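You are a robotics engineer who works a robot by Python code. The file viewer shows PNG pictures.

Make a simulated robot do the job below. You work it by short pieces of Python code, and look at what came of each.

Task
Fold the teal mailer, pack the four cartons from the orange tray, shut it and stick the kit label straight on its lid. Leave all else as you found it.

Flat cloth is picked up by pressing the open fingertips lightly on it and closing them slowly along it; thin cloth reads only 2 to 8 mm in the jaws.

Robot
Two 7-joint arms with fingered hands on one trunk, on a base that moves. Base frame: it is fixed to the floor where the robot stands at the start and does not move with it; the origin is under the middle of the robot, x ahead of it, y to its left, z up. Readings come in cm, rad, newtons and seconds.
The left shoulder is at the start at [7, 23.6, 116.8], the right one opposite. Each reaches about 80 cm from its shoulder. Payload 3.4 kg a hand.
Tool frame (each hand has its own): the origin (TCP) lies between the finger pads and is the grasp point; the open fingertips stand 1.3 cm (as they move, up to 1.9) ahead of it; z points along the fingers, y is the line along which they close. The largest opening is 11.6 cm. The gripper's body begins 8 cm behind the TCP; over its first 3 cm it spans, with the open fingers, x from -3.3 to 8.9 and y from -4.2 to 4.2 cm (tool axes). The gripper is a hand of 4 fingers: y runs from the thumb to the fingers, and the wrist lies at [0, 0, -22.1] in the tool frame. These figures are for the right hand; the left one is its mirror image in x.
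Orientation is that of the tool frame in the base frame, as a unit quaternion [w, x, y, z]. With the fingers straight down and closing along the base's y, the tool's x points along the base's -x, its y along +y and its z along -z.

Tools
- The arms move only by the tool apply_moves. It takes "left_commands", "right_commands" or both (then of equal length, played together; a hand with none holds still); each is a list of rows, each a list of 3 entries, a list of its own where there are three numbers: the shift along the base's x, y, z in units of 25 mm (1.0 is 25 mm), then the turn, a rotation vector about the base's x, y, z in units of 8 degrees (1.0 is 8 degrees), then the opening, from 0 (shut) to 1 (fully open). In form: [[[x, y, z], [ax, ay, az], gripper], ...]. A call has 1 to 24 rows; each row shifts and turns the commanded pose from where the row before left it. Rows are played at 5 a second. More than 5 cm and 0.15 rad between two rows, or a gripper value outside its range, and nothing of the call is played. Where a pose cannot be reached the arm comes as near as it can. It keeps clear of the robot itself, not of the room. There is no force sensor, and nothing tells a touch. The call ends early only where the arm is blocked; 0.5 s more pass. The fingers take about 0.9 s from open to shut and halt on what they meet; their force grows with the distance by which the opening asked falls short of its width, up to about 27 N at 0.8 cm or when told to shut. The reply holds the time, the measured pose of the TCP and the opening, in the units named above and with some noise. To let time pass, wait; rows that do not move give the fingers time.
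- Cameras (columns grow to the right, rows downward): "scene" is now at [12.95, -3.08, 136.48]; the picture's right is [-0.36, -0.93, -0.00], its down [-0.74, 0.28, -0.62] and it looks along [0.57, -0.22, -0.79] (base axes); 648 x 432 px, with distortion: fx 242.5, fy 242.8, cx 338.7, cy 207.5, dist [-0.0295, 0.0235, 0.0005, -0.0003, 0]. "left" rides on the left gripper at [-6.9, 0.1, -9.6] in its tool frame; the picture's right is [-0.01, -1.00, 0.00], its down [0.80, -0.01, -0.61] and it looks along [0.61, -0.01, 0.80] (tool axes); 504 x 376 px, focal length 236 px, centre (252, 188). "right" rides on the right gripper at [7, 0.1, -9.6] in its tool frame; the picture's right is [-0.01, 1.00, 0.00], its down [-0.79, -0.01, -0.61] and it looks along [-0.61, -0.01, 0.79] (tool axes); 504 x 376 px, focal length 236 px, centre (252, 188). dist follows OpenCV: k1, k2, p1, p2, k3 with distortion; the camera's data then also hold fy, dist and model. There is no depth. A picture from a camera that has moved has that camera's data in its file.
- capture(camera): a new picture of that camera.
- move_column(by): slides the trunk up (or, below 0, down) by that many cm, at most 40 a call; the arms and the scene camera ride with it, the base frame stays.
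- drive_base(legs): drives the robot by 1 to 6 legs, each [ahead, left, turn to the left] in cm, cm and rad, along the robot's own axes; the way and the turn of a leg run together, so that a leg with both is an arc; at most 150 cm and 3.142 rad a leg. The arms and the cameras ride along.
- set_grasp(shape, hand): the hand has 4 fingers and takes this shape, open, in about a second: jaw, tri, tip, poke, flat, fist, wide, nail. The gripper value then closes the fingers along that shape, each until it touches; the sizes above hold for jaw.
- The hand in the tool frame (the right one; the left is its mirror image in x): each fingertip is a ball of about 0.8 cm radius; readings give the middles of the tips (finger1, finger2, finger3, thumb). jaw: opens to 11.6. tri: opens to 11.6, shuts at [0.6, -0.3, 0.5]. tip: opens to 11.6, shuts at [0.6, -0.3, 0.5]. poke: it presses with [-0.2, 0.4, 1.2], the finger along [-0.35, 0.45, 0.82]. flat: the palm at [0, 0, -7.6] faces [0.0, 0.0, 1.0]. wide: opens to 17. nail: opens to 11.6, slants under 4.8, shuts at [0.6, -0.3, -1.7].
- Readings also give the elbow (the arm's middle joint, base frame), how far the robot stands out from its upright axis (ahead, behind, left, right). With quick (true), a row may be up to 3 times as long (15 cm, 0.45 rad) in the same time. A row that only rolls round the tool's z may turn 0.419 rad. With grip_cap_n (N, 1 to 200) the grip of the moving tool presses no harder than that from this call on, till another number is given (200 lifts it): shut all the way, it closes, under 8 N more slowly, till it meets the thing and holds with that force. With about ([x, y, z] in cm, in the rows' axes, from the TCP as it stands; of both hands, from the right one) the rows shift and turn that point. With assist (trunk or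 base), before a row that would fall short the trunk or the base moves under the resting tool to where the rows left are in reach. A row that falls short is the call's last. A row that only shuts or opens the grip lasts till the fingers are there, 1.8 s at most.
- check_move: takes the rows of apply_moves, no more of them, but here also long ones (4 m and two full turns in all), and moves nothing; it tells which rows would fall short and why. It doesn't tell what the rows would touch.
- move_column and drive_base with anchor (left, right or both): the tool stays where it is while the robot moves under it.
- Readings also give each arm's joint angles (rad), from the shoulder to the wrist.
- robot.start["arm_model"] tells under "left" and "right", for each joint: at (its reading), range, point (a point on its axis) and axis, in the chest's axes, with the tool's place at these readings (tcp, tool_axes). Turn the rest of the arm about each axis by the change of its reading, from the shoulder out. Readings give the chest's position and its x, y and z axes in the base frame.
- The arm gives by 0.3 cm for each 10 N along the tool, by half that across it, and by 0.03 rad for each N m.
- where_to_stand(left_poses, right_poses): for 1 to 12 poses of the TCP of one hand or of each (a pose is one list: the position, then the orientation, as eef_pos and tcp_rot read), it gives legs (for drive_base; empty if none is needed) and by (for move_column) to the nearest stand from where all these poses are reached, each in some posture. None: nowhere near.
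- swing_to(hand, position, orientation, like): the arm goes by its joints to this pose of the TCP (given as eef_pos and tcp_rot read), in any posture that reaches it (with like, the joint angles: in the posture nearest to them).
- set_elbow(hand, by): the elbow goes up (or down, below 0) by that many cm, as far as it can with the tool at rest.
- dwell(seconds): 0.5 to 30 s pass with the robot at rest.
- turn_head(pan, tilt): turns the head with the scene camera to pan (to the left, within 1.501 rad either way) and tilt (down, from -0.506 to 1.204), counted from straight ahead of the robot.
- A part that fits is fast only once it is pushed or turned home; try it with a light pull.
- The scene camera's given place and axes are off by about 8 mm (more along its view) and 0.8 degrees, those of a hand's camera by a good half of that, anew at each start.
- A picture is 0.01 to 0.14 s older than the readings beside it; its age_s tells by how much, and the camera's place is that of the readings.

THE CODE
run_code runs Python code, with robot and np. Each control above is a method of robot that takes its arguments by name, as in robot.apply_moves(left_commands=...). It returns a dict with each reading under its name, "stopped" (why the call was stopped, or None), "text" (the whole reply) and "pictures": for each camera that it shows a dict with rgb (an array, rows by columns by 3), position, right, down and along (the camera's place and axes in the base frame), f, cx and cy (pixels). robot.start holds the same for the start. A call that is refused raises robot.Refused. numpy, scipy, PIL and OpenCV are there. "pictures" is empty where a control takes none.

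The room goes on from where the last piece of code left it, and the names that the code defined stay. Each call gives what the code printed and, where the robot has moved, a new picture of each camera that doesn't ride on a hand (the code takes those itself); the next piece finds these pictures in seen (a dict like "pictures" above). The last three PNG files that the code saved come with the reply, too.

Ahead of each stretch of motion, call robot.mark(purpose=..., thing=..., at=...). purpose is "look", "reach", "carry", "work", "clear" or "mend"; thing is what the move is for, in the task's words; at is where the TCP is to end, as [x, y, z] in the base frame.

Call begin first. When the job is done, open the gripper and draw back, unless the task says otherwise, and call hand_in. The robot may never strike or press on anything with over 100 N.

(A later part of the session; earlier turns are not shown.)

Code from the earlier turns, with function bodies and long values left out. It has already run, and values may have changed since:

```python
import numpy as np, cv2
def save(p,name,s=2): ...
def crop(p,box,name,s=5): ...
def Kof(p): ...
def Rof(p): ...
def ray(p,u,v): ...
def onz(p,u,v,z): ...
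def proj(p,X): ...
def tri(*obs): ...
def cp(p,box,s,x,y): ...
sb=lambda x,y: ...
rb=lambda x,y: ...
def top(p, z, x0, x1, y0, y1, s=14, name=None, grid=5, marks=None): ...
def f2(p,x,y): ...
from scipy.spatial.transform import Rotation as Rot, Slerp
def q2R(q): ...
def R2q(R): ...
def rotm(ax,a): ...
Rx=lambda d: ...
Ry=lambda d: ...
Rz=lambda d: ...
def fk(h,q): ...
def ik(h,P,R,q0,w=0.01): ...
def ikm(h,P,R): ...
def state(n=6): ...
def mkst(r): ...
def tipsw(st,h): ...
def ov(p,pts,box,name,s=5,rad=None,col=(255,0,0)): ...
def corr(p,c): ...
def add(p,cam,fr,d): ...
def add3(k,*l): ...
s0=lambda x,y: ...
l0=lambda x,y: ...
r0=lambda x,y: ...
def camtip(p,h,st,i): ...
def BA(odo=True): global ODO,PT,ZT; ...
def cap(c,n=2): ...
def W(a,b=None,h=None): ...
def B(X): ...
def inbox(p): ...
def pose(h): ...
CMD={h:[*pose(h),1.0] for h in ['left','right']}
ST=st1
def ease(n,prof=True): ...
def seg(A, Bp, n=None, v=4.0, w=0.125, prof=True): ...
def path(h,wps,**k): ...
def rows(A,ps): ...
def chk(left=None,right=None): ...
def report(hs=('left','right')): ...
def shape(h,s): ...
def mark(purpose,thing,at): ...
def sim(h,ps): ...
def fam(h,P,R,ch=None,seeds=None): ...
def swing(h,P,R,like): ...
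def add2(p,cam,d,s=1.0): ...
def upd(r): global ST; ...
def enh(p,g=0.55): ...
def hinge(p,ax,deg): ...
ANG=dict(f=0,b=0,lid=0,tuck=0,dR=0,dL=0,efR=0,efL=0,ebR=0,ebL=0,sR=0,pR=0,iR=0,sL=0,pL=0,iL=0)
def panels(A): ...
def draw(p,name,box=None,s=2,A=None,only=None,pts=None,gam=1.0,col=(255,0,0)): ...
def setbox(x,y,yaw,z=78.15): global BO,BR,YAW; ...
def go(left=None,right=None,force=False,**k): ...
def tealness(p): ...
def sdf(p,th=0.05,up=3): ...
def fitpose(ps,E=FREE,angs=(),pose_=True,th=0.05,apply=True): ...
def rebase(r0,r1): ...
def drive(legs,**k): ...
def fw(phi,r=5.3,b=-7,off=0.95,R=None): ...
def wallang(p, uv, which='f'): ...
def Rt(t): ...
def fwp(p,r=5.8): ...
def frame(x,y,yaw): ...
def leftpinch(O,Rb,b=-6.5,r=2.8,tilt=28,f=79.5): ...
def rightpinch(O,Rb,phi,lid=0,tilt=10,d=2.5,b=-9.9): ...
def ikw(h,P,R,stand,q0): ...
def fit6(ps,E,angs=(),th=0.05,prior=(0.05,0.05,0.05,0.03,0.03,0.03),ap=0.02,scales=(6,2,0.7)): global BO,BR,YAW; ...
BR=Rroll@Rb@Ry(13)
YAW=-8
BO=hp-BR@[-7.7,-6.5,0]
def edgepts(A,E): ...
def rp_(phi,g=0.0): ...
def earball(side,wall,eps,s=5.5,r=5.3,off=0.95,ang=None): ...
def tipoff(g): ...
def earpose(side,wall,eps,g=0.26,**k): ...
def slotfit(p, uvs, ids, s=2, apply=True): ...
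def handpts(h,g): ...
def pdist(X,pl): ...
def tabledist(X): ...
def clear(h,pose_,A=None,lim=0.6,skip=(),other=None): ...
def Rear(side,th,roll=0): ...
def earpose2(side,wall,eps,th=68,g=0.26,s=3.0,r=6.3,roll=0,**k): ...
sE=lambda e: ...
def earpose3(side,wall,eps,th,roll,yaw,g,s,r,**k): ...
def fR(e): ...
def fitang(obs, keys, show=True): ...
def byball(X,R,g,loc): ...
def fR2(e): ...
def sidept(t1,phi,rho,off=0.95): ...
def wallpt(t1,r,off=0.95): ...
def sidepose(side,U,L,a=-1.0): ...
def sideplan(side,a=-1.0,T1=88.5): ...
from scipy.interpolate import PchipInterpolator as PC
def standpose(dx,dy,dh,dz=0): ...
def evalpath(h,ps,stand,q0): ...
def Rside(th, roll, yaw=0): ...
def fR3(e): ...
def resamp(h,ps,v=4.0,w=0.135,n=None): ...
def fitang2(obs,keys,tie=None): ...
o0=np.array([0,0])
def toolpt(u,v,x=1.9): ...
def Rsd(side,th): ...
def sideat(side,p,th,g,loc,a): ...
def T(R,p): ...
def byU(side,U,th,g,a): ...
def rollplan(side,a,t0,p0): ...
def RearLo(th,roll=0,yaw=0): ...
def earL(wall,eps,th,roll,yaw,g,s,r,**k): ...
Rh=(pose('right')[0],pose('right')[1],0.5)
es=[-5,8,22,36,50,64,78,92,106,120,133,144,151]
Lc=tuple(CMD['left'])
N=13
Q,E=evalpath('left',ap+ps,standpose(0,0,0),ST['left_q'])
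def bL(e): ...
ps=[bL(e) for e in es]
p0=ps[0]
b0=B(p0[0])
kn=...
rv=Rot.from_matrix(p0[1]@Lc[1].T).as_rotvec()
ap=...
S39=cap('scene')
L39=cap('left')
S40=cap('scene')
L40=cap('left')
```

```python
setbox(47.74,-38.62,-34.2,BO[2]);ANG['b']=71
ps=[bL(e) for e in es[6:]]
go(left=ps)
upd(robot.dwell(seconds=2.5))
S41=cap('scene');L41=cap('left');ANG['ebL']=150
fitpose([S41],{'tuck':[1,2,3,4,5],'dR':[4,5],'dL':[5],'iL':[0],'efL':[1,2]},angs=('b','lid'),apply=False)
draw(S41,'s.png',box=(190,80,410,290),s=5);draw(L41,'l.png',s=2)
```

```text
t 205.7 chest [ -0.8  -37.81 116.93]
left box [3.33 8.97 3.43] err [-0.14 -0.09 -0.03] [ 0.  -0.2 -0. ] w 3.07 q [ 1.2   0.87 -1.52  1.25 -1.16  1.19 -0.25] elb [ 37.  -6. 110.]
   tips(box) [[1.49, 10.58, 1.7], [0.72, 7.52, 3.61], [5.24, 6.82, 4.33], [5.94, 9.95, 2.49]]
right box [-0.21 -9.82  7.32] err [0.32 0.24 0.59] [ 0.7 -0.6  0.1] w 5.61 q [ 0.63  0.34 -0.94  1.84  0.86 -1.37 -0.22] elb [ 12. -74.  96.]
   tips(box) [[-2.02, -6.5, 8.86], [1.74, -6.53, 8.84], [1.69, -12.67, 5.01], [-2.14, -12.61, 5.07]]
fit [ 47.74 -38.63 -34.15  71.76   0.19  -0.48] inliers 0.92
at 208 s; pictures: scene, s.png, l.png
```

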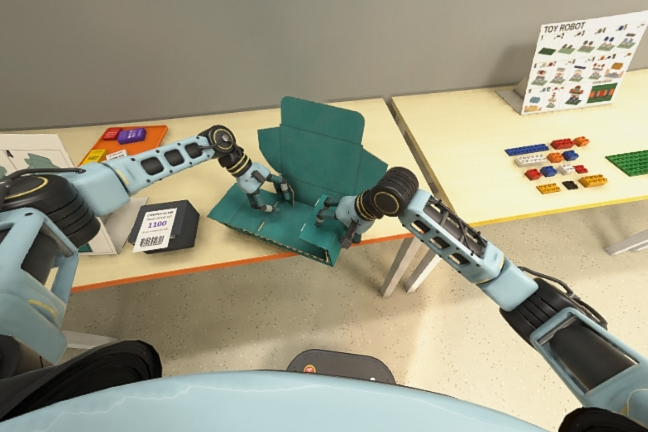

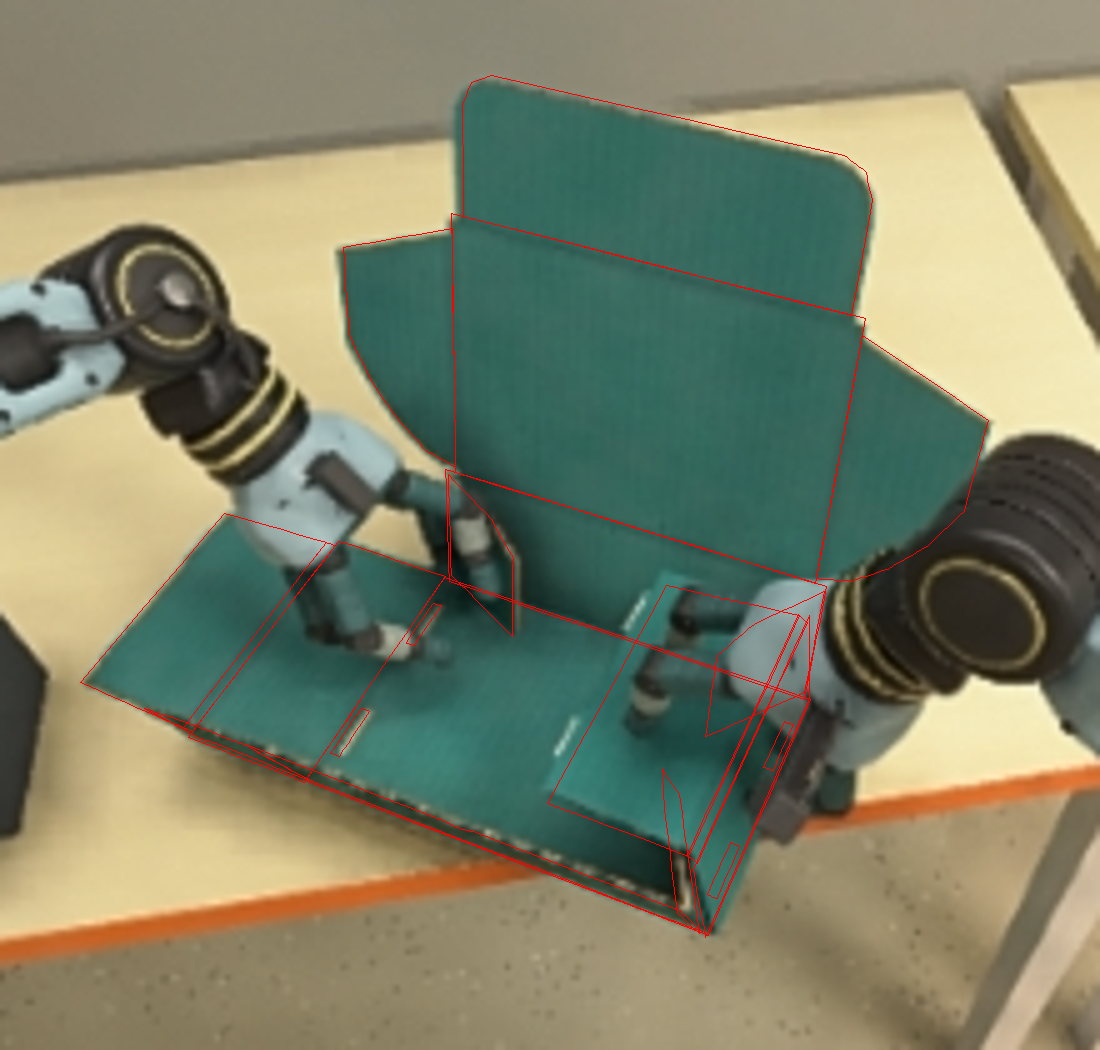

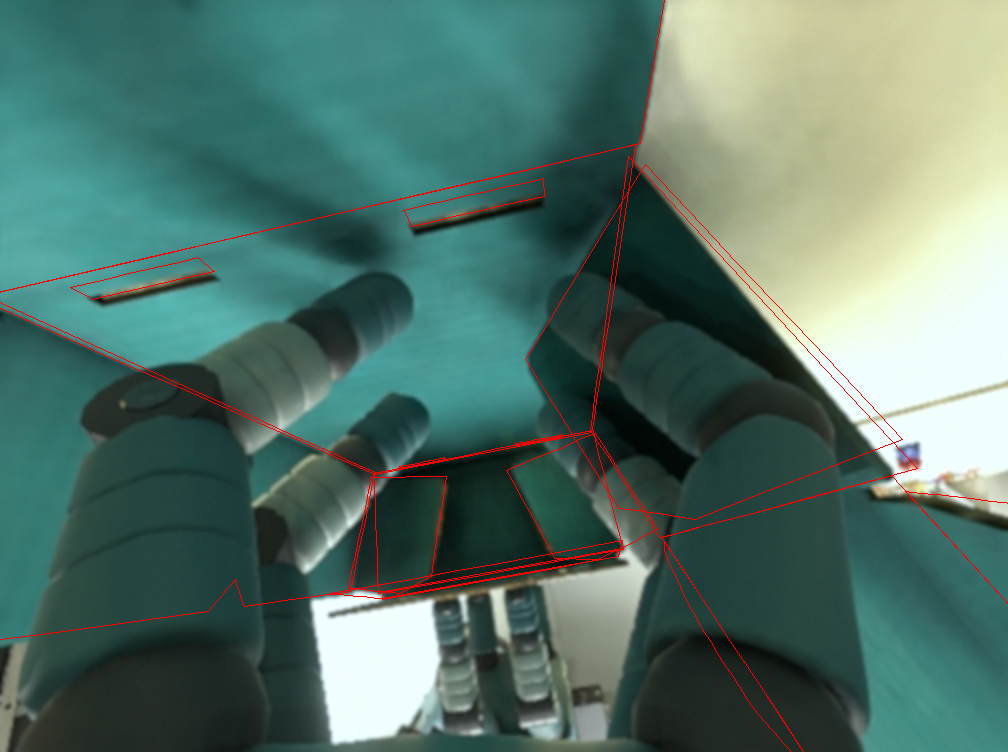

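```python
def boxdist(X,lo,hi): return np.linalg.norm(np.maximum(np.maximum(np.array(lo)-X,X-np.array(hi)),0),axis=1)
def dispclear(h,p):
    S=np.vstack(list(handpts(h,p[2]).values()));X=p[0]+S[:,:3]@p[1].T
    return round(float((boxdist(X,(44.5,-9.6,77),(58.7,2.5,85.8))-S[:,3]).min()),1)
def fL(e):
    I=lambda xs,ys:float(np.interp(e,xs,ys))
    return earL('f',e,th=I([0,60,150],[90,82,58]),roll=I([0,100,150],[0,0,8]),yaw=I([0,60,150],[3,18,10]),g=I([75,105],[0.26,0.1]),s=I([0,30,80,150],[2.5,2.0,2.0,3.5]),r=I([0,110],[6.3,6.0]))
ANG.update(ebL=86,efL=0)
fs=[fL(e) for e in es];p0=fs[0]
rt=[bL(e) for e in [136,116,96,80]];last=rt[-1];b0=B(p0[0])
kn=PC([0,0.35,0.62,0.8,1],[B(last[0]),[-2.5,18.8,7.0],[b0[0]+0.6,b0[1],8.6],[b0[0]-0.2,b0[1],6.0],b0]);rv=Rot.from_matrix(p0[1]@last[1].T).as_rotvec();N=8
ap=rt+[(W(kn(i/N)),Rot.from_rotvec(rv*min(1,i/N/0.7)).as_matrix()@last[1],0.26) for i in range(1,N+1)]
Q,E=evalpath('left',ap+fs,standpose(0,0,0),ST['left_q']);print(E)
for p,q in zip(ap[4:],Q[4:]): print(B(p[0]).round(1),q.round(2),dispclear('left',p),clear('left',p,ANG,other=Rh,lim=0.5))
for e,p,q in zip(es,fs,Q[len(ap):]): print(e,B(p[0]).round(1),q.round(2),dispclear('left',p),clear('left',p,dict(ANG,efL=max(e,0)),other=Rh,lim=0.4))
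print(np.round([Rot.from_matrix(b[1]@a[1].T).magnitude() for a,b in zip([CMD['left']]+ap+fs,ap+fs)],2))
```

```text
0.0004658264055029754
[-0.1 17.2  5. ] [ 1.35  1.   -1.63  1.44 -1.5   1.26  0.03] 7.6 []
[-1.3 18.2  6.2] [ 1.38  1.05 -1.64  1.51 -1.53  1.29  0.09] 7.2 []
[-2.8 18.9  7.2] [ 1.4   1.11 -1.64  1.58 -1.57  1.31  0.15] 6.7 []
[-5.2 19.6  8.1] [ 1.42  1.2  -1.64  1.69 -1.6   1.34  0.22] 5.6 []
[-7.1 20.   8.6] [ 1.43  1.26 -1.65  1.78 -1.64  1.36  0.29] 4.7 []
[-7.7 20.   6.9] [ 1.4   1.26 -1.67  1.79 -1.68  1.33  0.33] 3.9 [(-0.33, 'tipo+', 'efL'), (0.43, 'fino+', 'efL')]
[-7.8 20.   4.7] [ 1.36  1.24 -1.69  1.77 -1.7   1.27  0.33] 3.1 [(0.18, 'tipo+', 'efL'), (0.31, 'fino+', 'efL')]
[-7.6 20.   2.3] [ 1.32  1.21 -1.72  1.72 -1.72  1.22  0.33] 2.6 []
-5 [-7.6 20.   2.3] [ 1.32  1.21 -1.72  1.72 -1.72  1.22  0.33] 2.6 []
8 [-6.3 20.2  2.5] [ 1.33  1.17 -1.7   1.66 -1.68  1.22  0.32] 2.7 [(0.12, 'tipo+', 'efL'), (0.24, 'fino+', 'efL')]
22 [-4.9 20.1  2.7] [ 1.32  1.13 -1.69  1.59 -1.64  1.22  0.34] 2.6 [(0.12, 'tipo+', 'efL'), (0.23, 'fino+', 'efL')]
36 [-3.6 19.7  2.9] [ 1.32  1.1  -1.67  1.54 -1.6   1.22  0.37] 2.7 [(0.12, 'tipo+', 'efL'), (0.2, 'fino+', 'efL')]
50 [-2.6 18.9  3.1] [ 1.32  1.08 -1.66  1.51 -1.56  1.21  0.42] 3.1 [(0.12, 'tipo+', 'efL'), (0.16, 'fino+', 'efL')]
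64 [-1.8 17.8  3.3] [ 1.31  1.06 -1.64  1.5  -1.53  1.2   0.45] 3.8 [(0.12, 'tipo+', 'efL'), (0.14, 'fino+', 'efL')]
78 [-1.1 16.4  3.4] [ 1.3   1.05 -1.63  1.48 -1.47  1.18  0.4 ] 4.5 [(0.11, 'tipo+', 'efL'), (0.15, 'fino+', 'efL')]
92 [-1.3 14.8  3.6] [ 1.28  1.06 -1.61  1.5  -1.42  1.16  0.36] 5.3 [(0.11, 'tipo+', 'efL'), (0.13, 'fino+', 'efL'), (0.36, 'tipo-', 'ebL')]
106 [-1.7 13.2  3.7] [ 1.26  1.07 -1.59  1.52 -1.35  1.15  0.32] 5.9 [(-0.19, 'fino-', 'ebL'), (0.01, 'fino+', 'efL'), (0.11, 'tipo+', 'efL'), (0.38, 'tipo-', 'ebL')]
120 [-2.1 11.7  3.7] [ 1.24  1.05 -1.58  1.49 -1.28  1.17  0.28] 6.3 [(-0.7, 'fino-', 'ebL'), (-0.11, 'fino+', 'efL'), (0.1, 'tipo+', 'efL')]
133 [-2.8 10.5  3.7] [ 1.21  1.04 -1.57  1.48 -1.21  1.19  0.24] 6.5 [(-0.36, 'fino-', 'ebL'), (-0.26, 'fino+', 'efL'), (0.1, 'tipo+', 'efL')]
144 [-3.6  9.5  3.5] [ 1.19  1.04 -1.56  1.48 -1.16  1.2   0.2 ] 6.3 [(-0.4, 'fino+', 'efL'), (0.1, 'finc+', 'f'), (0.1, 'tipo+', 'efL'), (0.26, 'finc+', 'efL')]
151 [-4.1  9.   3.4] [ 1.18  1.05 -1.56  1.48 -1.13  1.21  0.19] 6.2 [(-0.56, 'finc+', 'f'), (-0.5, 'fino+', 'efL'), (-0.38, 'finc+', 'efL'), (0.1, 'tipo+', 'efL')]
[0.07 0.1  0.1  0.08 0.05 0.05 0.05 0.05 0.05 0.03 0.   0.   0.   0.04 0.07 0.07 0.07 0.06 0.07 0.07 0.07 0.08 0.07 0.06 0.03]
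at 208 s; pictures: none, as the robot has not moved
```

```python
def fL(e):
    I=lambda xs,ys:float(np.interp(e,xs,ys))
    return earL('f',e,th=I([0,60,150],[90,82,58]),roll=I([0,100,150],[0,0,11]),yaw=I([0,60,150],[3,18,12]),g=I([75,105,120,145],[0.26,0.1,0.1,0.16]),s=I([0,30,80,150],[2.5,2.0,2.0,3.5]),r=I([0,110],[6.3,6.0]))
kn=PC([0,0.3,0.6,0.8,1],[B(last[0]),[-2.5,18.8,7.0],[b0[0]-0.7,b0[1],8.8],[b0[0]-1.0,b0[1],6.0],b0])
ap=rt+[(W(kn(i/N)),Rot.from_rotvec(rv*min(1,i/N/0.7)).as_matrix()@last[1],0.26) for i in range(1,N+1)]
for p in ap[4:]: print(B(p[0]).round(1),dispclear('left',p),clear('left',p,ANG,other=Rh,lim=0.6))
mark('reach','teal mailer: front left ear',p0[0])
go(left=ap)
S42=cap('scene');L42=cap('left')
draw(S42,'s.png',box=(130,80,410,290),s=4);draw(L42,'l.png',s=2)
```

```text
[-0.3 17.4  5.2] 7.5 []
[-1.8 18.5  6.6] 7.2 []
[-4.  19.2  7.6] 6.2 []
[-7.  19.8  8.5] 4.7 []
[-8.4 20.   8.7] 4.1 []
[-8.6 20.   6.9] 3.4 [(0.48, 'tipo+', 'efL')]
[-8.4 20.   4.7] 2.8 []
[-7.6 20.   2.3] 2.6 []
t 211.2 chest [ -0.82 -37.69 116.77]
left box [-7.72 19.92  2.22] err [-0.1   0.02 -0.07] [-0.1 -0.1 -0.2] w 3.08 q [ 1.35  1.23 -1.75  1.74 -1.72  1.2   0.33] elb [ 32.   2. 114.]
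   tips(box) [[-10.1, 21.66, 1.67], [-9.94, 17.97, 1.79], [-5.15, 18.16, 1.71], [-5.54, 21.84, 1.74]]
right box [-0.2  -9.82  7.31] err [0.32 0.24 0.58] [ 0.6 -0.6  0. ] w 5.6 q [ 0.63  0.34 -0.94  1.84  0.86 -1.37 -0.22] elb [ 12. -74.  96.]
   tips(box) [[-2.02, -6.51, 8.84], [1.74, -6.53, 8.83], [1.69, -12.68, 5.01], [-1.96, -12.74, 5.09]]
at 211 s; pictures: scene, s.png, l.png
```

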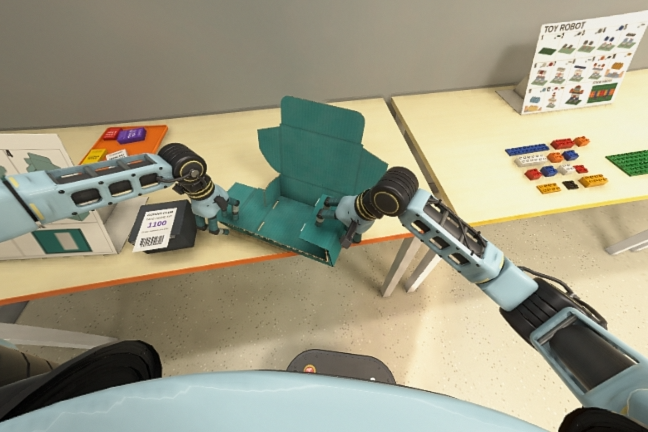

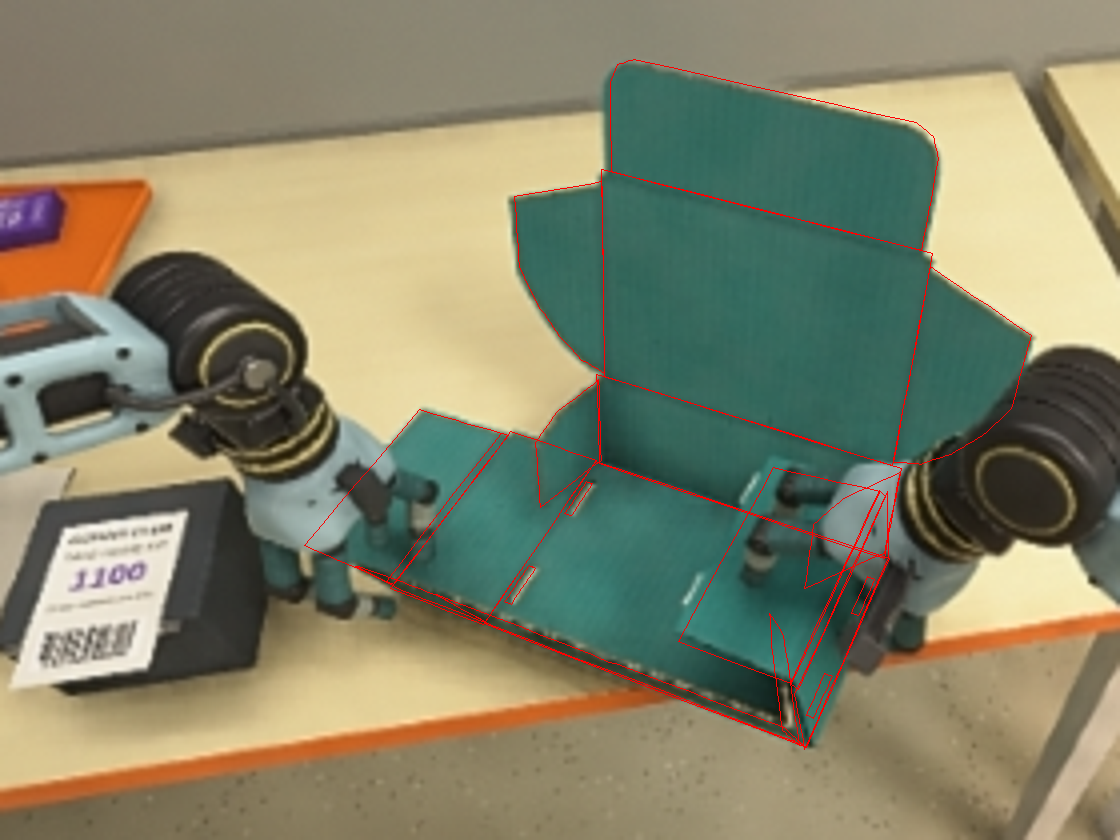

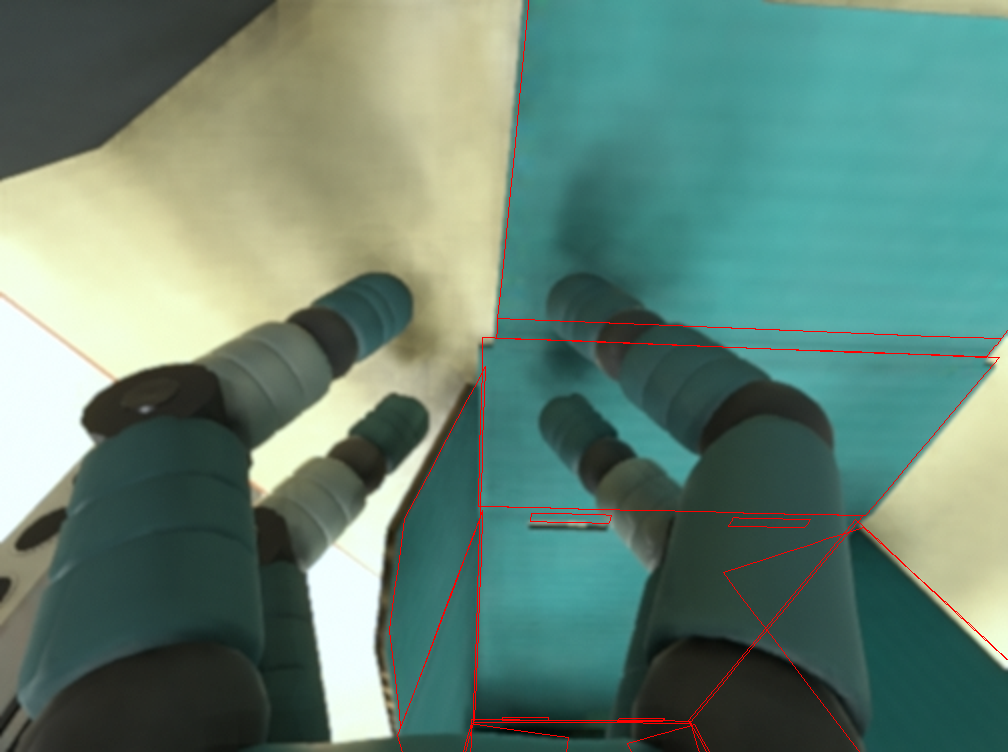

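```python
setbox(*(W(-0.05,-0.3,0)[:2]),YAW,BO[2]);ANG['f']=72.5
fs=[fL(e) for e in es]
mark('work','teal mailer: front left ear',fs[-1][0])
go(left=fs[1:7])
S43=cap('scene');L43=cap('left');ANG['efL']=78
fitpose([S43],{'tuck':[1,2,3,4,5],'dR':[4,5],'dL':[3,4,5],'iL':[1]},angs=('b','lid'),apply=False)
draw(S43,'s.png',box=(130,80,410,290),s=4);draw(L43,'l.png',s=2)
```

```text
t 213.0 chest [ -0.79 -37.7  116.77]
left box [-1.22 16.4   3.48] err [-0.   -0.06 -0.02] [-0.1  0.2  0. ] w 2.69 q [ 1.32  1.07 -1.65  1.52 -1.47  1.17  0.42] elb [ 35.  -1. 113.]
   tips(box) [[-3.68, 17.53, 2.59], [-2.45, 14.03, 3.52], [1.25, 15.04, 3.45], [0.28, 18.56, 2.68]]
right box [-0.21 -9.57  7.35] err [0.24 0.22 0.61] [ 0.5 -0.4 -0.1] w 5.6 q [ 0.63  0.34 -0.94  1.84  0.86 -1.37 -0.22] elb [ 12. -74.  96.]
   tips(box) [[-2.02, -6.25, 8.87], [1.74, -6.28, 8.85], [1.68, -12.45, 5.05], [-2.02, -12.39, 5.03]]
fit [ 47.78 -38.65 -33.84  72.04  -0.33  -0.63] inliers 0.86
at 213 s; pictures: scene, s.png, l.png
```

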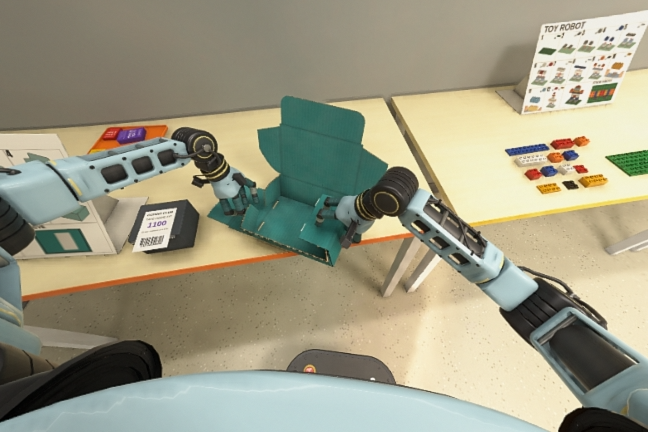

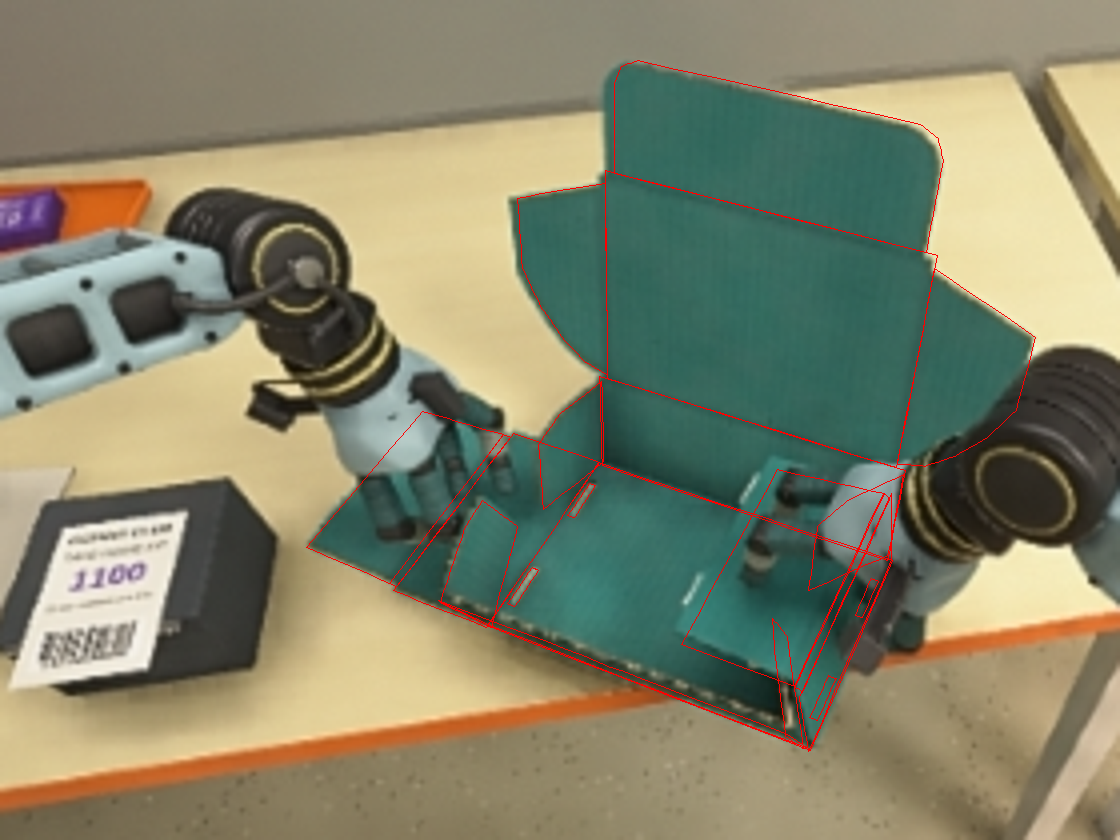

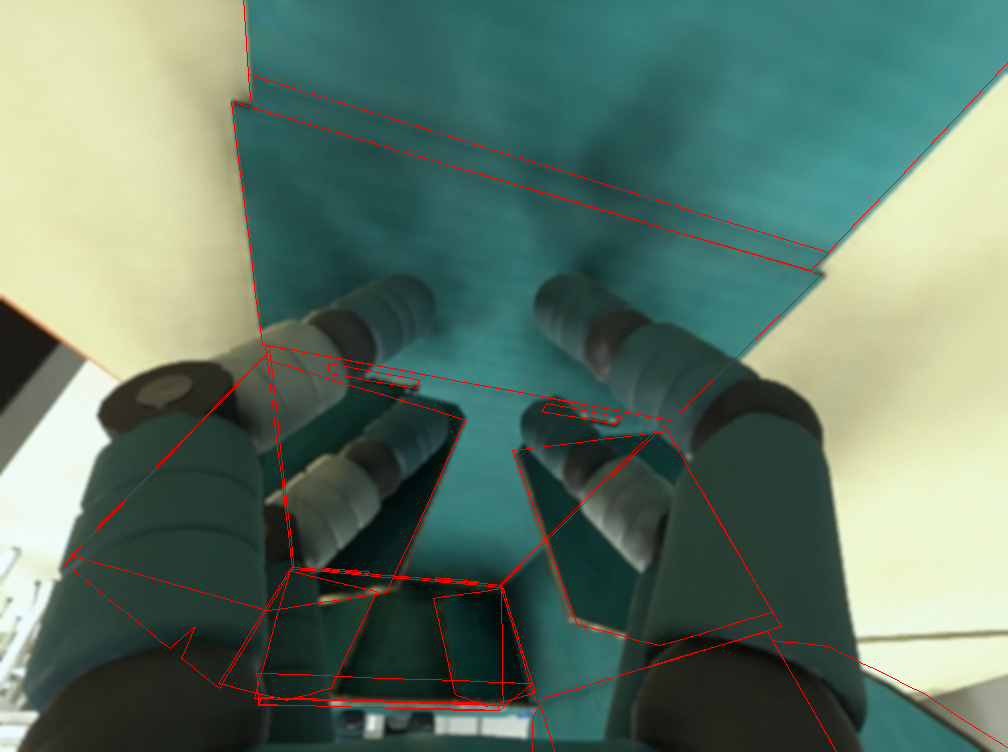

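```python
fs=[fL(e) for e in [92,106,120,132,141,147]]
go(left=fs)
upd(robot.dwell(seconds=2.5))
S44=cap('scene');L44=cap('left');ANG['efL']=148
draw(S44,'s.png',box=(130,80,410,290),s=4);draw(L44,'l.png',s=2)
```

```text
t 214.8 chest [ -0.79 -37.71 116.78]
left box [-3.7   9.25  3.29] err [-0.09 -0.11 -0.16] [-0.1  0.2  0. ] w 1.94 q [ 1.2   1.04 -1.57  1.47 -1.12  1.22  0.24] elb [ 35.  -2. 111.]
   tips(box) [[-5.81, 10.15, 2.25], [-5.5, 6.9, 4.12], [-1.52, 7.76, 3.45], [-2.51, 10.8, 1.57]]
right box [-0.21 -9.58  7.34] err [0.24 0.22 0.61] [ 0.6 -0.5 -0. ] w 5.62 q [ 0.63  0.33 -0.94  1.84  0.86 -1.37 -0.21] elb [ 12. -74.  96.]
   tips(box) [[-2.02, -6.26, 8.87], [1.74, -6.29, 8.85], [1.68, -12.45, 5.04], [-2.02, -12.4, 5.03]]
at 218 s; pictures: scene, s.png, l.png
```

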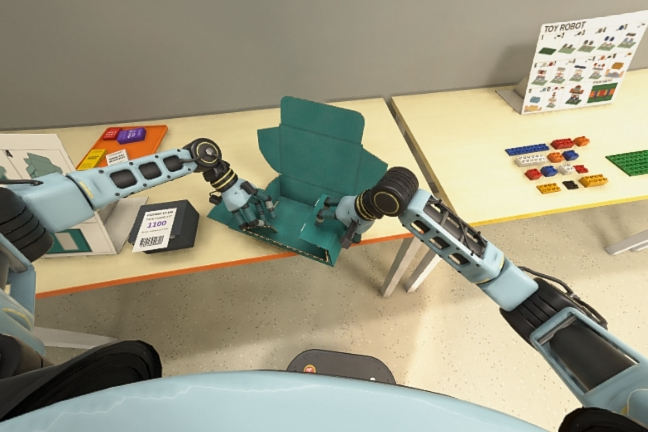

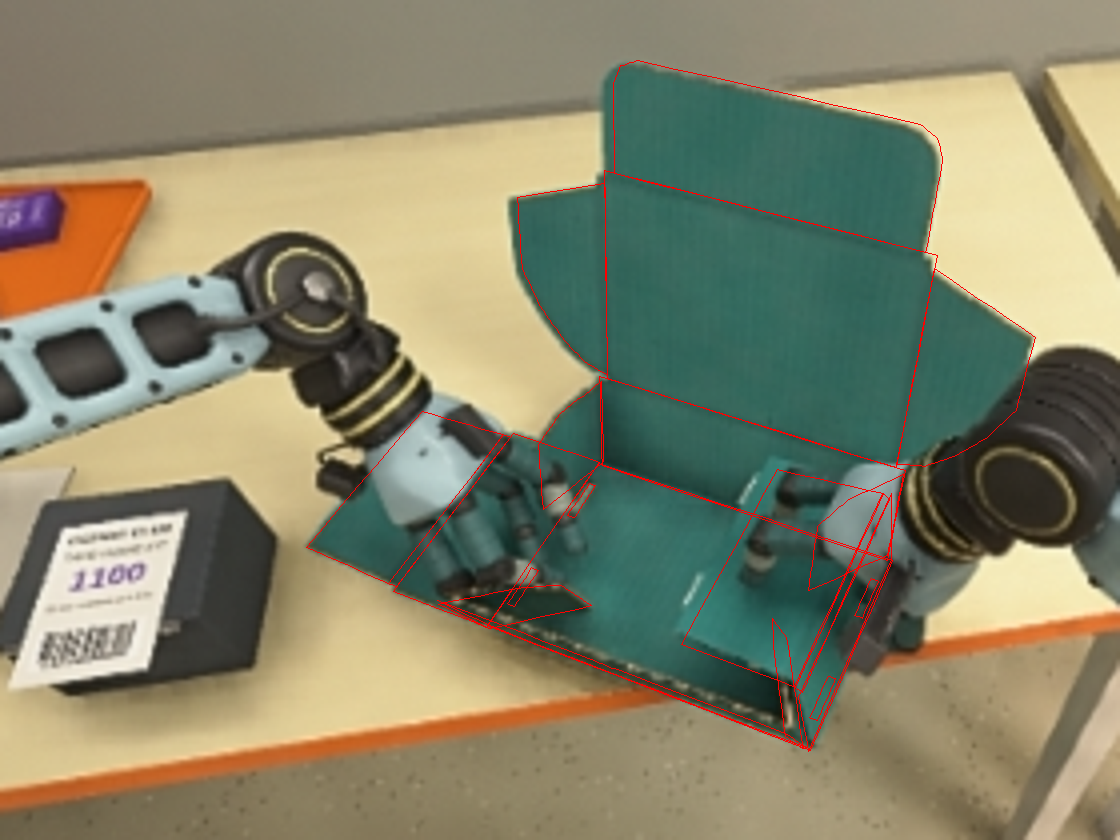

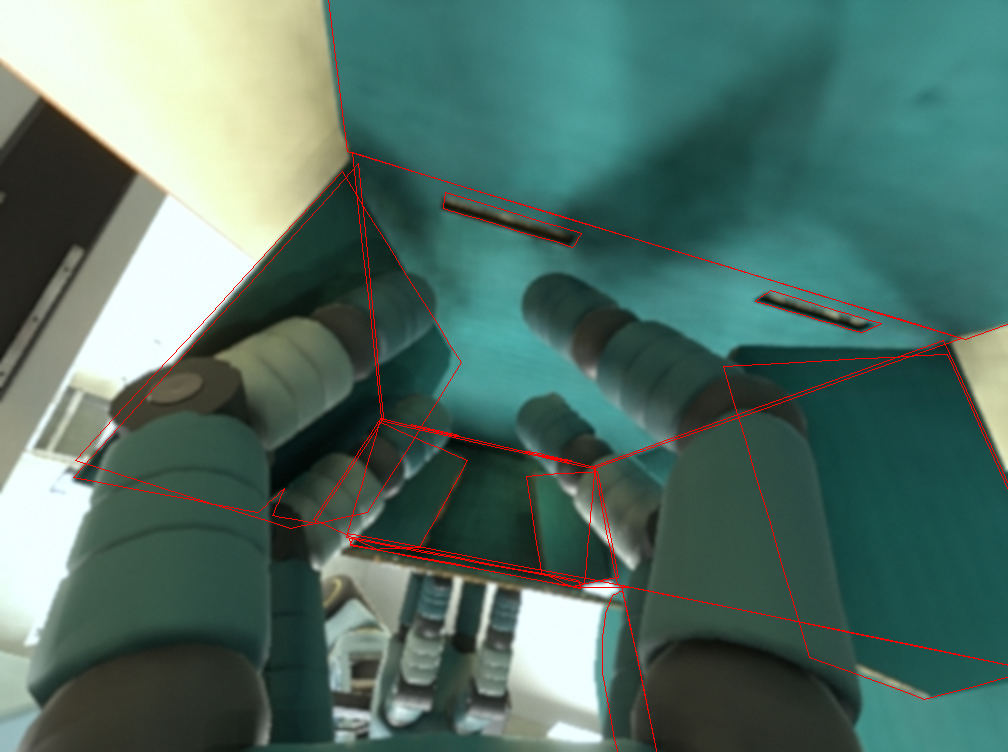

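```python
RH_=BR@RearLo(90,0,90);ANG.update(efL=84,ebL=84)
rt=[fL(e) for e in [132,114,96]];last=rt[-1]
kn=PC([0,0.2,0.45,0.68,0.8,1],[B(last[0]),[-1.2,16.4,5.0],[-0.6,15.5,9.2],[0,12.4,10.0],[0,12.1,8.6],[0,12.0,4.4]]);rv=Rot.from_matrix(RH_@last[1].T).as_rotvec();N=14
print(np.degrees(np.linalg.norm(rv)))
ap=rt+[(W(kn(i/N)),Rot.from_rotvec(rv*np.interp(i/N,[0.05,0.8],[0,1])).as_matrix()@last[1],float(np.interp(i/N,[0.4,0.75],[0.12,0.3]))) for i in range(1,N+1)]
Q,E=evalpath('left',ap,standpose(0,0,0),ST['left_q']);print(E)
for p,q in zip(ap[3:],Q[3:]): print(B(p[0]).round(1),q.round(2),dispclear('left',p),clear('left',p,ANG,other=Rh,lim=0.6))
print(np.round([Rot.from_matrix(b[1]@a[1].T).magnitude() for a,b in zip([CMD['left']]+ap,ap)],2))
```

```text
76.15942189557641
0.00045325883404639234
[-1.4 15.4  4. ] [ 1.29  1.08 -1.61  1.52 -1.4   1.15  0.4 ] 4.9 [(-0.14, 'tipo+', 'efL'), (-0.1, 'fino+', 'efL')]
[-1.3 16.2  4.5] [ 1.31  1.09 -1.62  1.53 -1.43  1.16  0.54] 4.8 [(0.27, 'fino+', 'efL'), (0.46, 'tipo+', 'efL')]
[-1.2 16.4  5.1] [ 1.33  1.1  -1.62  1.55 -1.46  1.17  0.69] 5.4 [(0.13, 'fino+', 'efL')]
[-1.  16.3  6.4] [ 1.36  1.1  -1.62  1.59 -1.5   1.2   0.86] 6.5 [(0.17, 'fino+', 'efL')]
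[-0.8 16.   7.9] [ 1.4   1.1  -1.62  1.62 -1.52  1.24  1.04] 8.1 []
[-0.7 15.6  9. ] [ 1.43  1.09 -1.62  1.65 -1.55  1.28  1.2 ] 9.7 []
[-0.5 15.   9.5] [ 1.44  1.07 -1.63  1.66 -1.58  1.3   1.37] 10.9 []
[-0.2 13.8  9.8] [ 1.46  1.03 -1.63  1.68 -1.6   1.33  1.55] 12.5 [(0.58, 'tipc+', 'efL')]
[-0.  12.7 10. ] [ 1.47  0.99 -1.64  1.69 -1.62  1.36  1.73] 14.0 []
[ 0.  12.3  9.8] [ 1.47  0.96 -1.65  1.68 -1.63  1.39  1.87] 14.3 []
[ 0.  12.1  8.8] [ 1.46  0.93 -1.66  1.66 -1.65  1.39  2.01] 14.1 []
[ 0.  12.1  7.7] [ 1.44  0.92 -1.67  1.64 -1.66  1.38  2.03] 13.8 []
[-0.  12.   6.2] [ 1.42  0.91 -1.68  1.63 -1.68  1.35  2.03] 13.5 []
[-0.  12.   4.4] [ 1.39  0.9  -1.7   1.6  -1.7   1.31  2.03] 13.3 []
[0.09 0.11 0.1  0.04 0.13 0.13 0.13 0.13 0.13 0.13 0.13 0.13 0.13 0.13 0.03 0.   0.  ]
at 218 s; pictures: none, as the robot has not moved
```

```python
mark('reach','teal mailer: both left ears',ap[-1][0])
go(left=ap)
S45=cap('scene');L45=cap('left')
draw(S45,'s.png',box=(130,80,410,290),s=4);draw(L45,'l.png',s=2)
```

```text
t 221.9 chest [ -0.8  -37.74 116.72]
left box [ 0.1  11.89  4.32] err [ 0.02 -0.15 -0.08] [-0.   0.3  0.1] w 3.22 q [ 1.39  0.91 -1.7   1.62 -1.7   1.31  2.03] elb [ 37.  -5. 113.]
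   tips(box) [[-1.75, 9.26, 3.77], [1.98, 9.4, 3.85], [1.99, 14.46, 3.77], [-1.67, 14.37, 3.79]]
right box [-0.21 -9.6   7.32] err [0.22 0.2  0.59] [ 0.5 -0.5 -0.1] w 5.6 q [ 0.63  0.33 -0.94  1.84  0.85 -1.37 -0.21] elb [ 12. -74.  96.]
   tips(box) [[-2.02, -6.31, 8.86], [1.74, -6.32, 8.83], [1.68, -12.48, 5.03], [-2.06, -12.43, 5.12]]
at 222 s; pictures: scene, s.png, l.png
```

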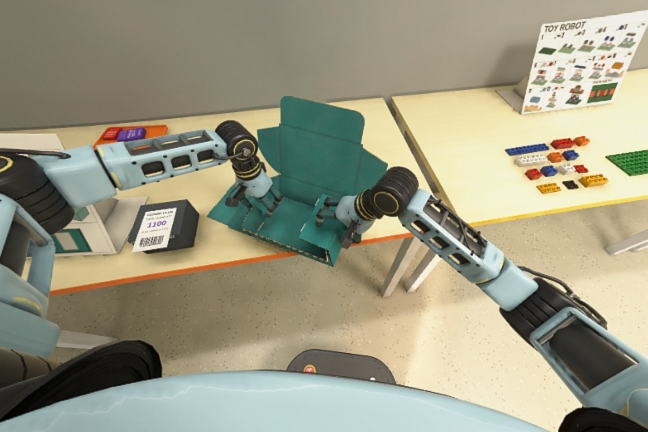

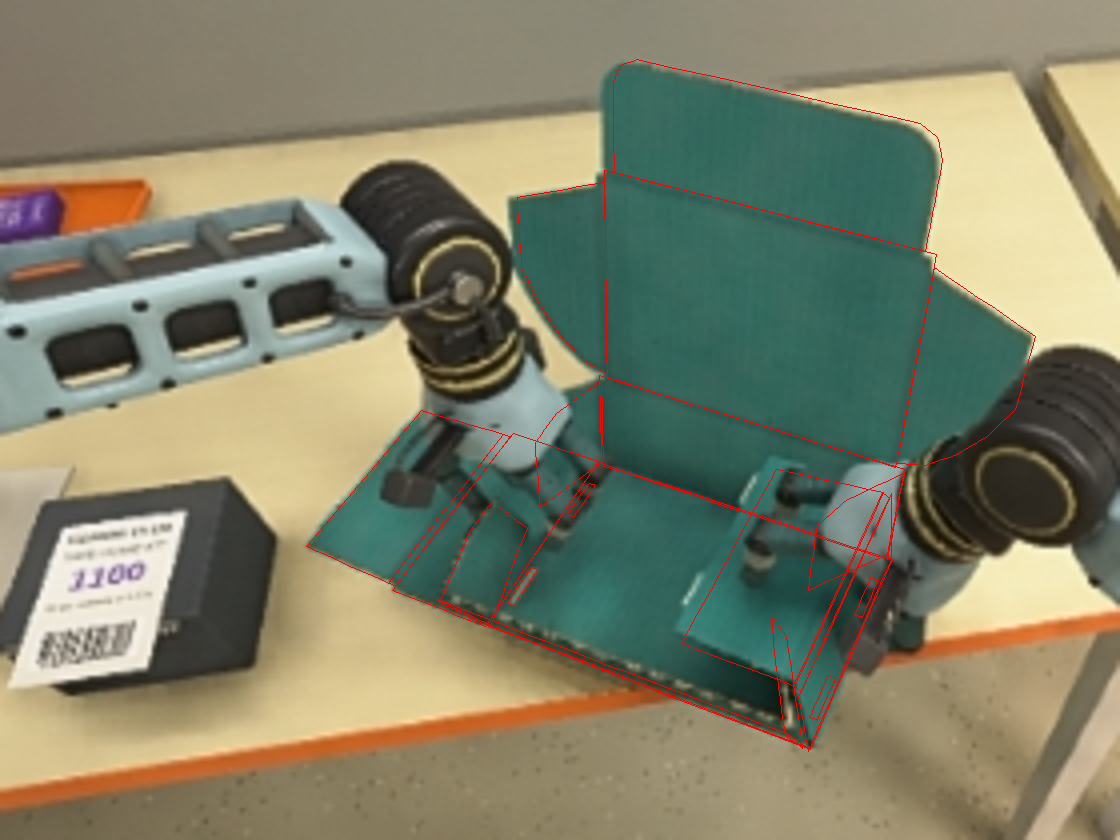

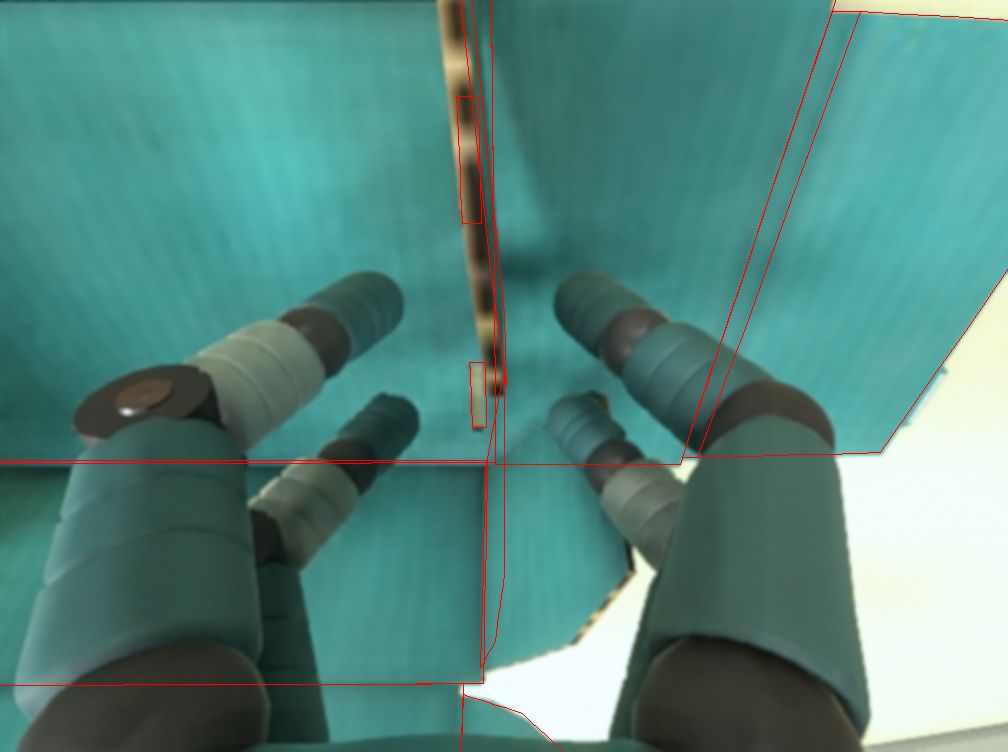

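```python
fitang2([(L45,605,398,'ebL',1,2,o0),(L45,634,572,'ebL',2,2,o0),(L45,576,645,'ebL',3,2,o0)],['ebL'])
fitang2([(L45,497,394,'efL',2,2,o0)],['efL','f'])
P,R=pose('left');print(clear('left',(P,R,0.3),ANG,lim=1.5))
for k in ['ebL','efL']:print(panels(ANG)[k].round(2))
draw(L45,'l.png',s=3,box=(150,100,400,376),only=['ebL','efL','b'])
```

```text
{'ebL': np.float64(57.5)} [ 0.6 -3.9 -0.1  5.1  0.   0.1]
{'efL': np.float64(85.2), 'f': np.float64(74.7)} [0. 0.]
[(-0.01, 'fino-', 'ebL'), (0.28, 'tipo-', 'ebL'), (1.26, 'tipc-', 'efL')]
[[ 7.76 11.67  0.25]
 [ 1.94 15.58  2.25]
 [ 3.75 15.58  7.5 ]
 [ 6.01 14.32  7.99]
 [10.07 11.67  6.96]]
[[-7.78 11.65  0.24]
 [-0.77 12.26  2.15]
 [-2.23 12.26  7.51]
 [-4.8  12.07  8.05]
 [-9.65 11.65  7.09]]
at 222 s; pictures: l.png
```

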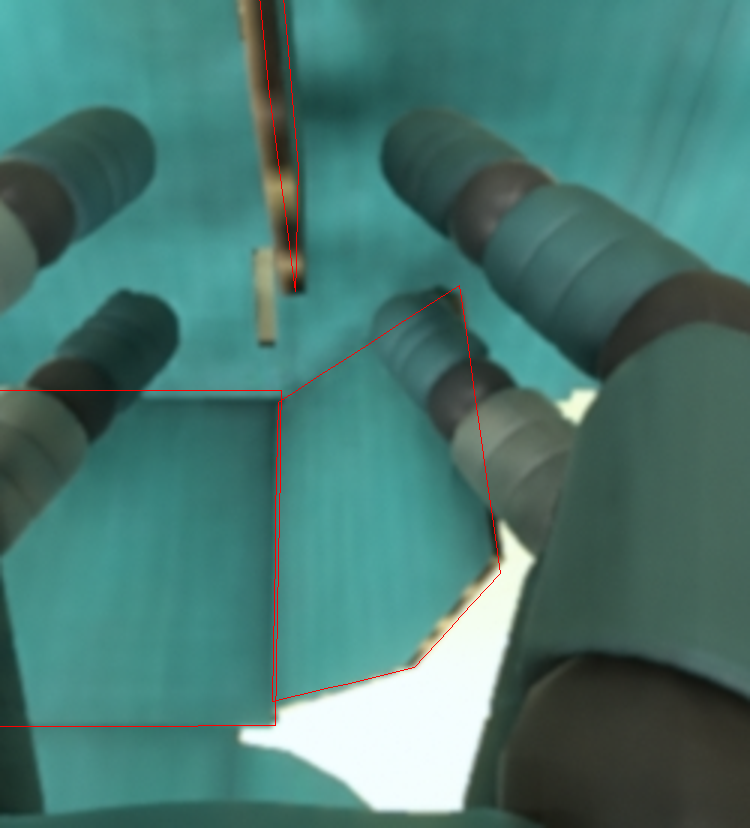

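```python
ps=[(W(a,b,h),RH_,g) for a,b,h,g in [(-0.8,11.9,4.3,0.3),(-1.6,11.9,4.2,0.3),(-1.7,12.2,4.0,0.45),(-1.6,12.6,3.7,0.6),(-0.8,12.6,3.4,0.6),(0.05,12.5,3.2,0.6)]]
mark('mend','teal mailer: both left ears',ps[-1][0])
go(left=ps)
L46=cap('left');ANG['ebL']=68
draw(L46,'l.png',s=3,box=(120,80,400,376),only=['ebL','efL','b'])
```

```text
t 223.6 chest [ -0.79 -37.88 116.7 ]
left box [-0.01 12.34  3.18] err [-0.13 -0.1  -0.02] [0.  0.4 0. ] w 6.89 q [ 1.4   0.9  -1.74  1.59 -1.68  1.27  2.01] elb [ 38.  -5. 113.]
   tips(box) [[-1.91, 7.96, 2.81], [1.91, 8.02, 2.62], [1.84, 16.67, 2.69], [-1.77, 16.53, 2.68]]
right box [-0.21 -9.58  7.31] err [0.24 0.22 0.58] [ 0.5 -0.4 -0.1] w 5.6 q [ 0.64  0.33 -0.94  1.84  0.86 -1.37 -0.21] elb [ 12. -74.  96.]
   tips(box) [[-2.01, -6.29, 8.85], [1.78, -6.3, 8.83], [1.68, -12.46, 5.02], [-2.06, -12.41, 5.11]]
at 224 s; pictures: scene, l.png
```

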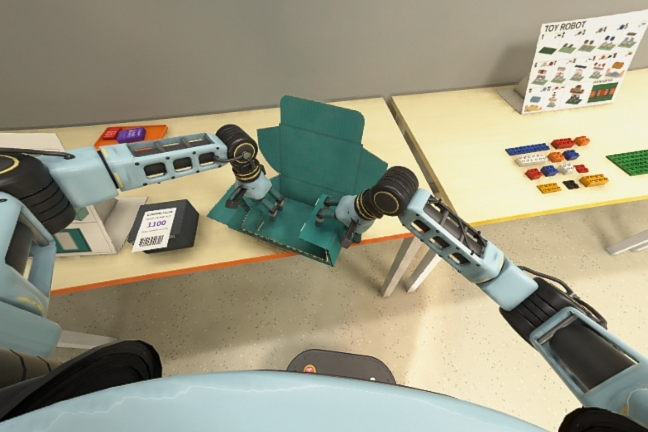

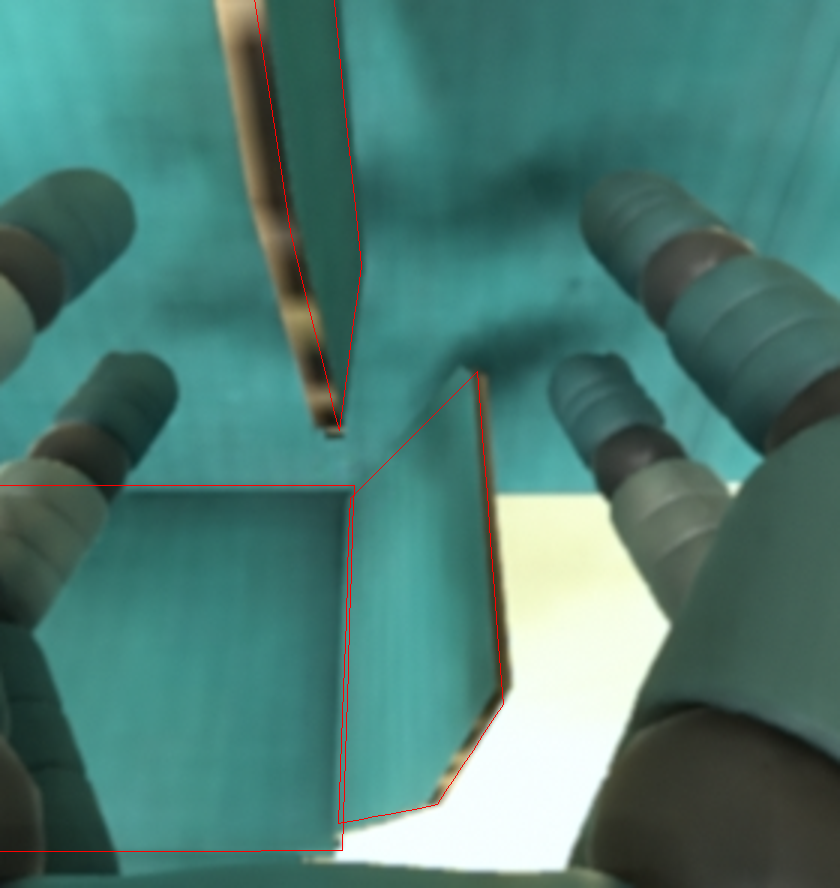

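```python
ps=[(W(0.1,b,3.2),RH_,g) for b,g in [(12.3,0.45),(12.1,0.3),(11.9,0.17),(11.8,0.07),(11.8,0),(11.8,0)]]
mark('reach','teal mailer: both left ears',ps[-1][0])
go(left=ps,grip_cap_n=16)
L47=cap('left');ANG.update(ebL=90,efL=90)
draw(L47,'l.png',s=3,box=(120,80,400,376),only=['ebL','efL','b'])
```

```text
t 225.6 chest [ -0.79 -37.88 116.7 ]
left box [ 0.18 11.62  3.15] err [-0.04 -0.19 -0.05] [-0.   0.3  0.1] w 0.0 q [ 1.4   0.89 -1.74  1.6  -1.69  1.27  2.04] elb [ 38.  -6. 113.]
   tips(box) [[-1.77, 10.82, 2.71], [2.02, 10.95, 2.67], [2.03, 12.33, 2.59], [-1.66, 12.23, 2.75]]
right box [-0.2  -9.59  7.32] err [0.24 0.21 0.59] [ 0.6 -0.4 -0. ] w 5.6 q [ 0.64  0.33 -0.94  1.84  0.86 -1.37 -0.21] elb [ 12. -74.  96.]
   tips(box) [[-2.07, -6.15, 8.79], [1.78, -6.31, 8.84], [1.69, -12.46, 5.02], [-2.14, -12.36, 5.09]]
at 226 s; pictures: scene, l.png
```

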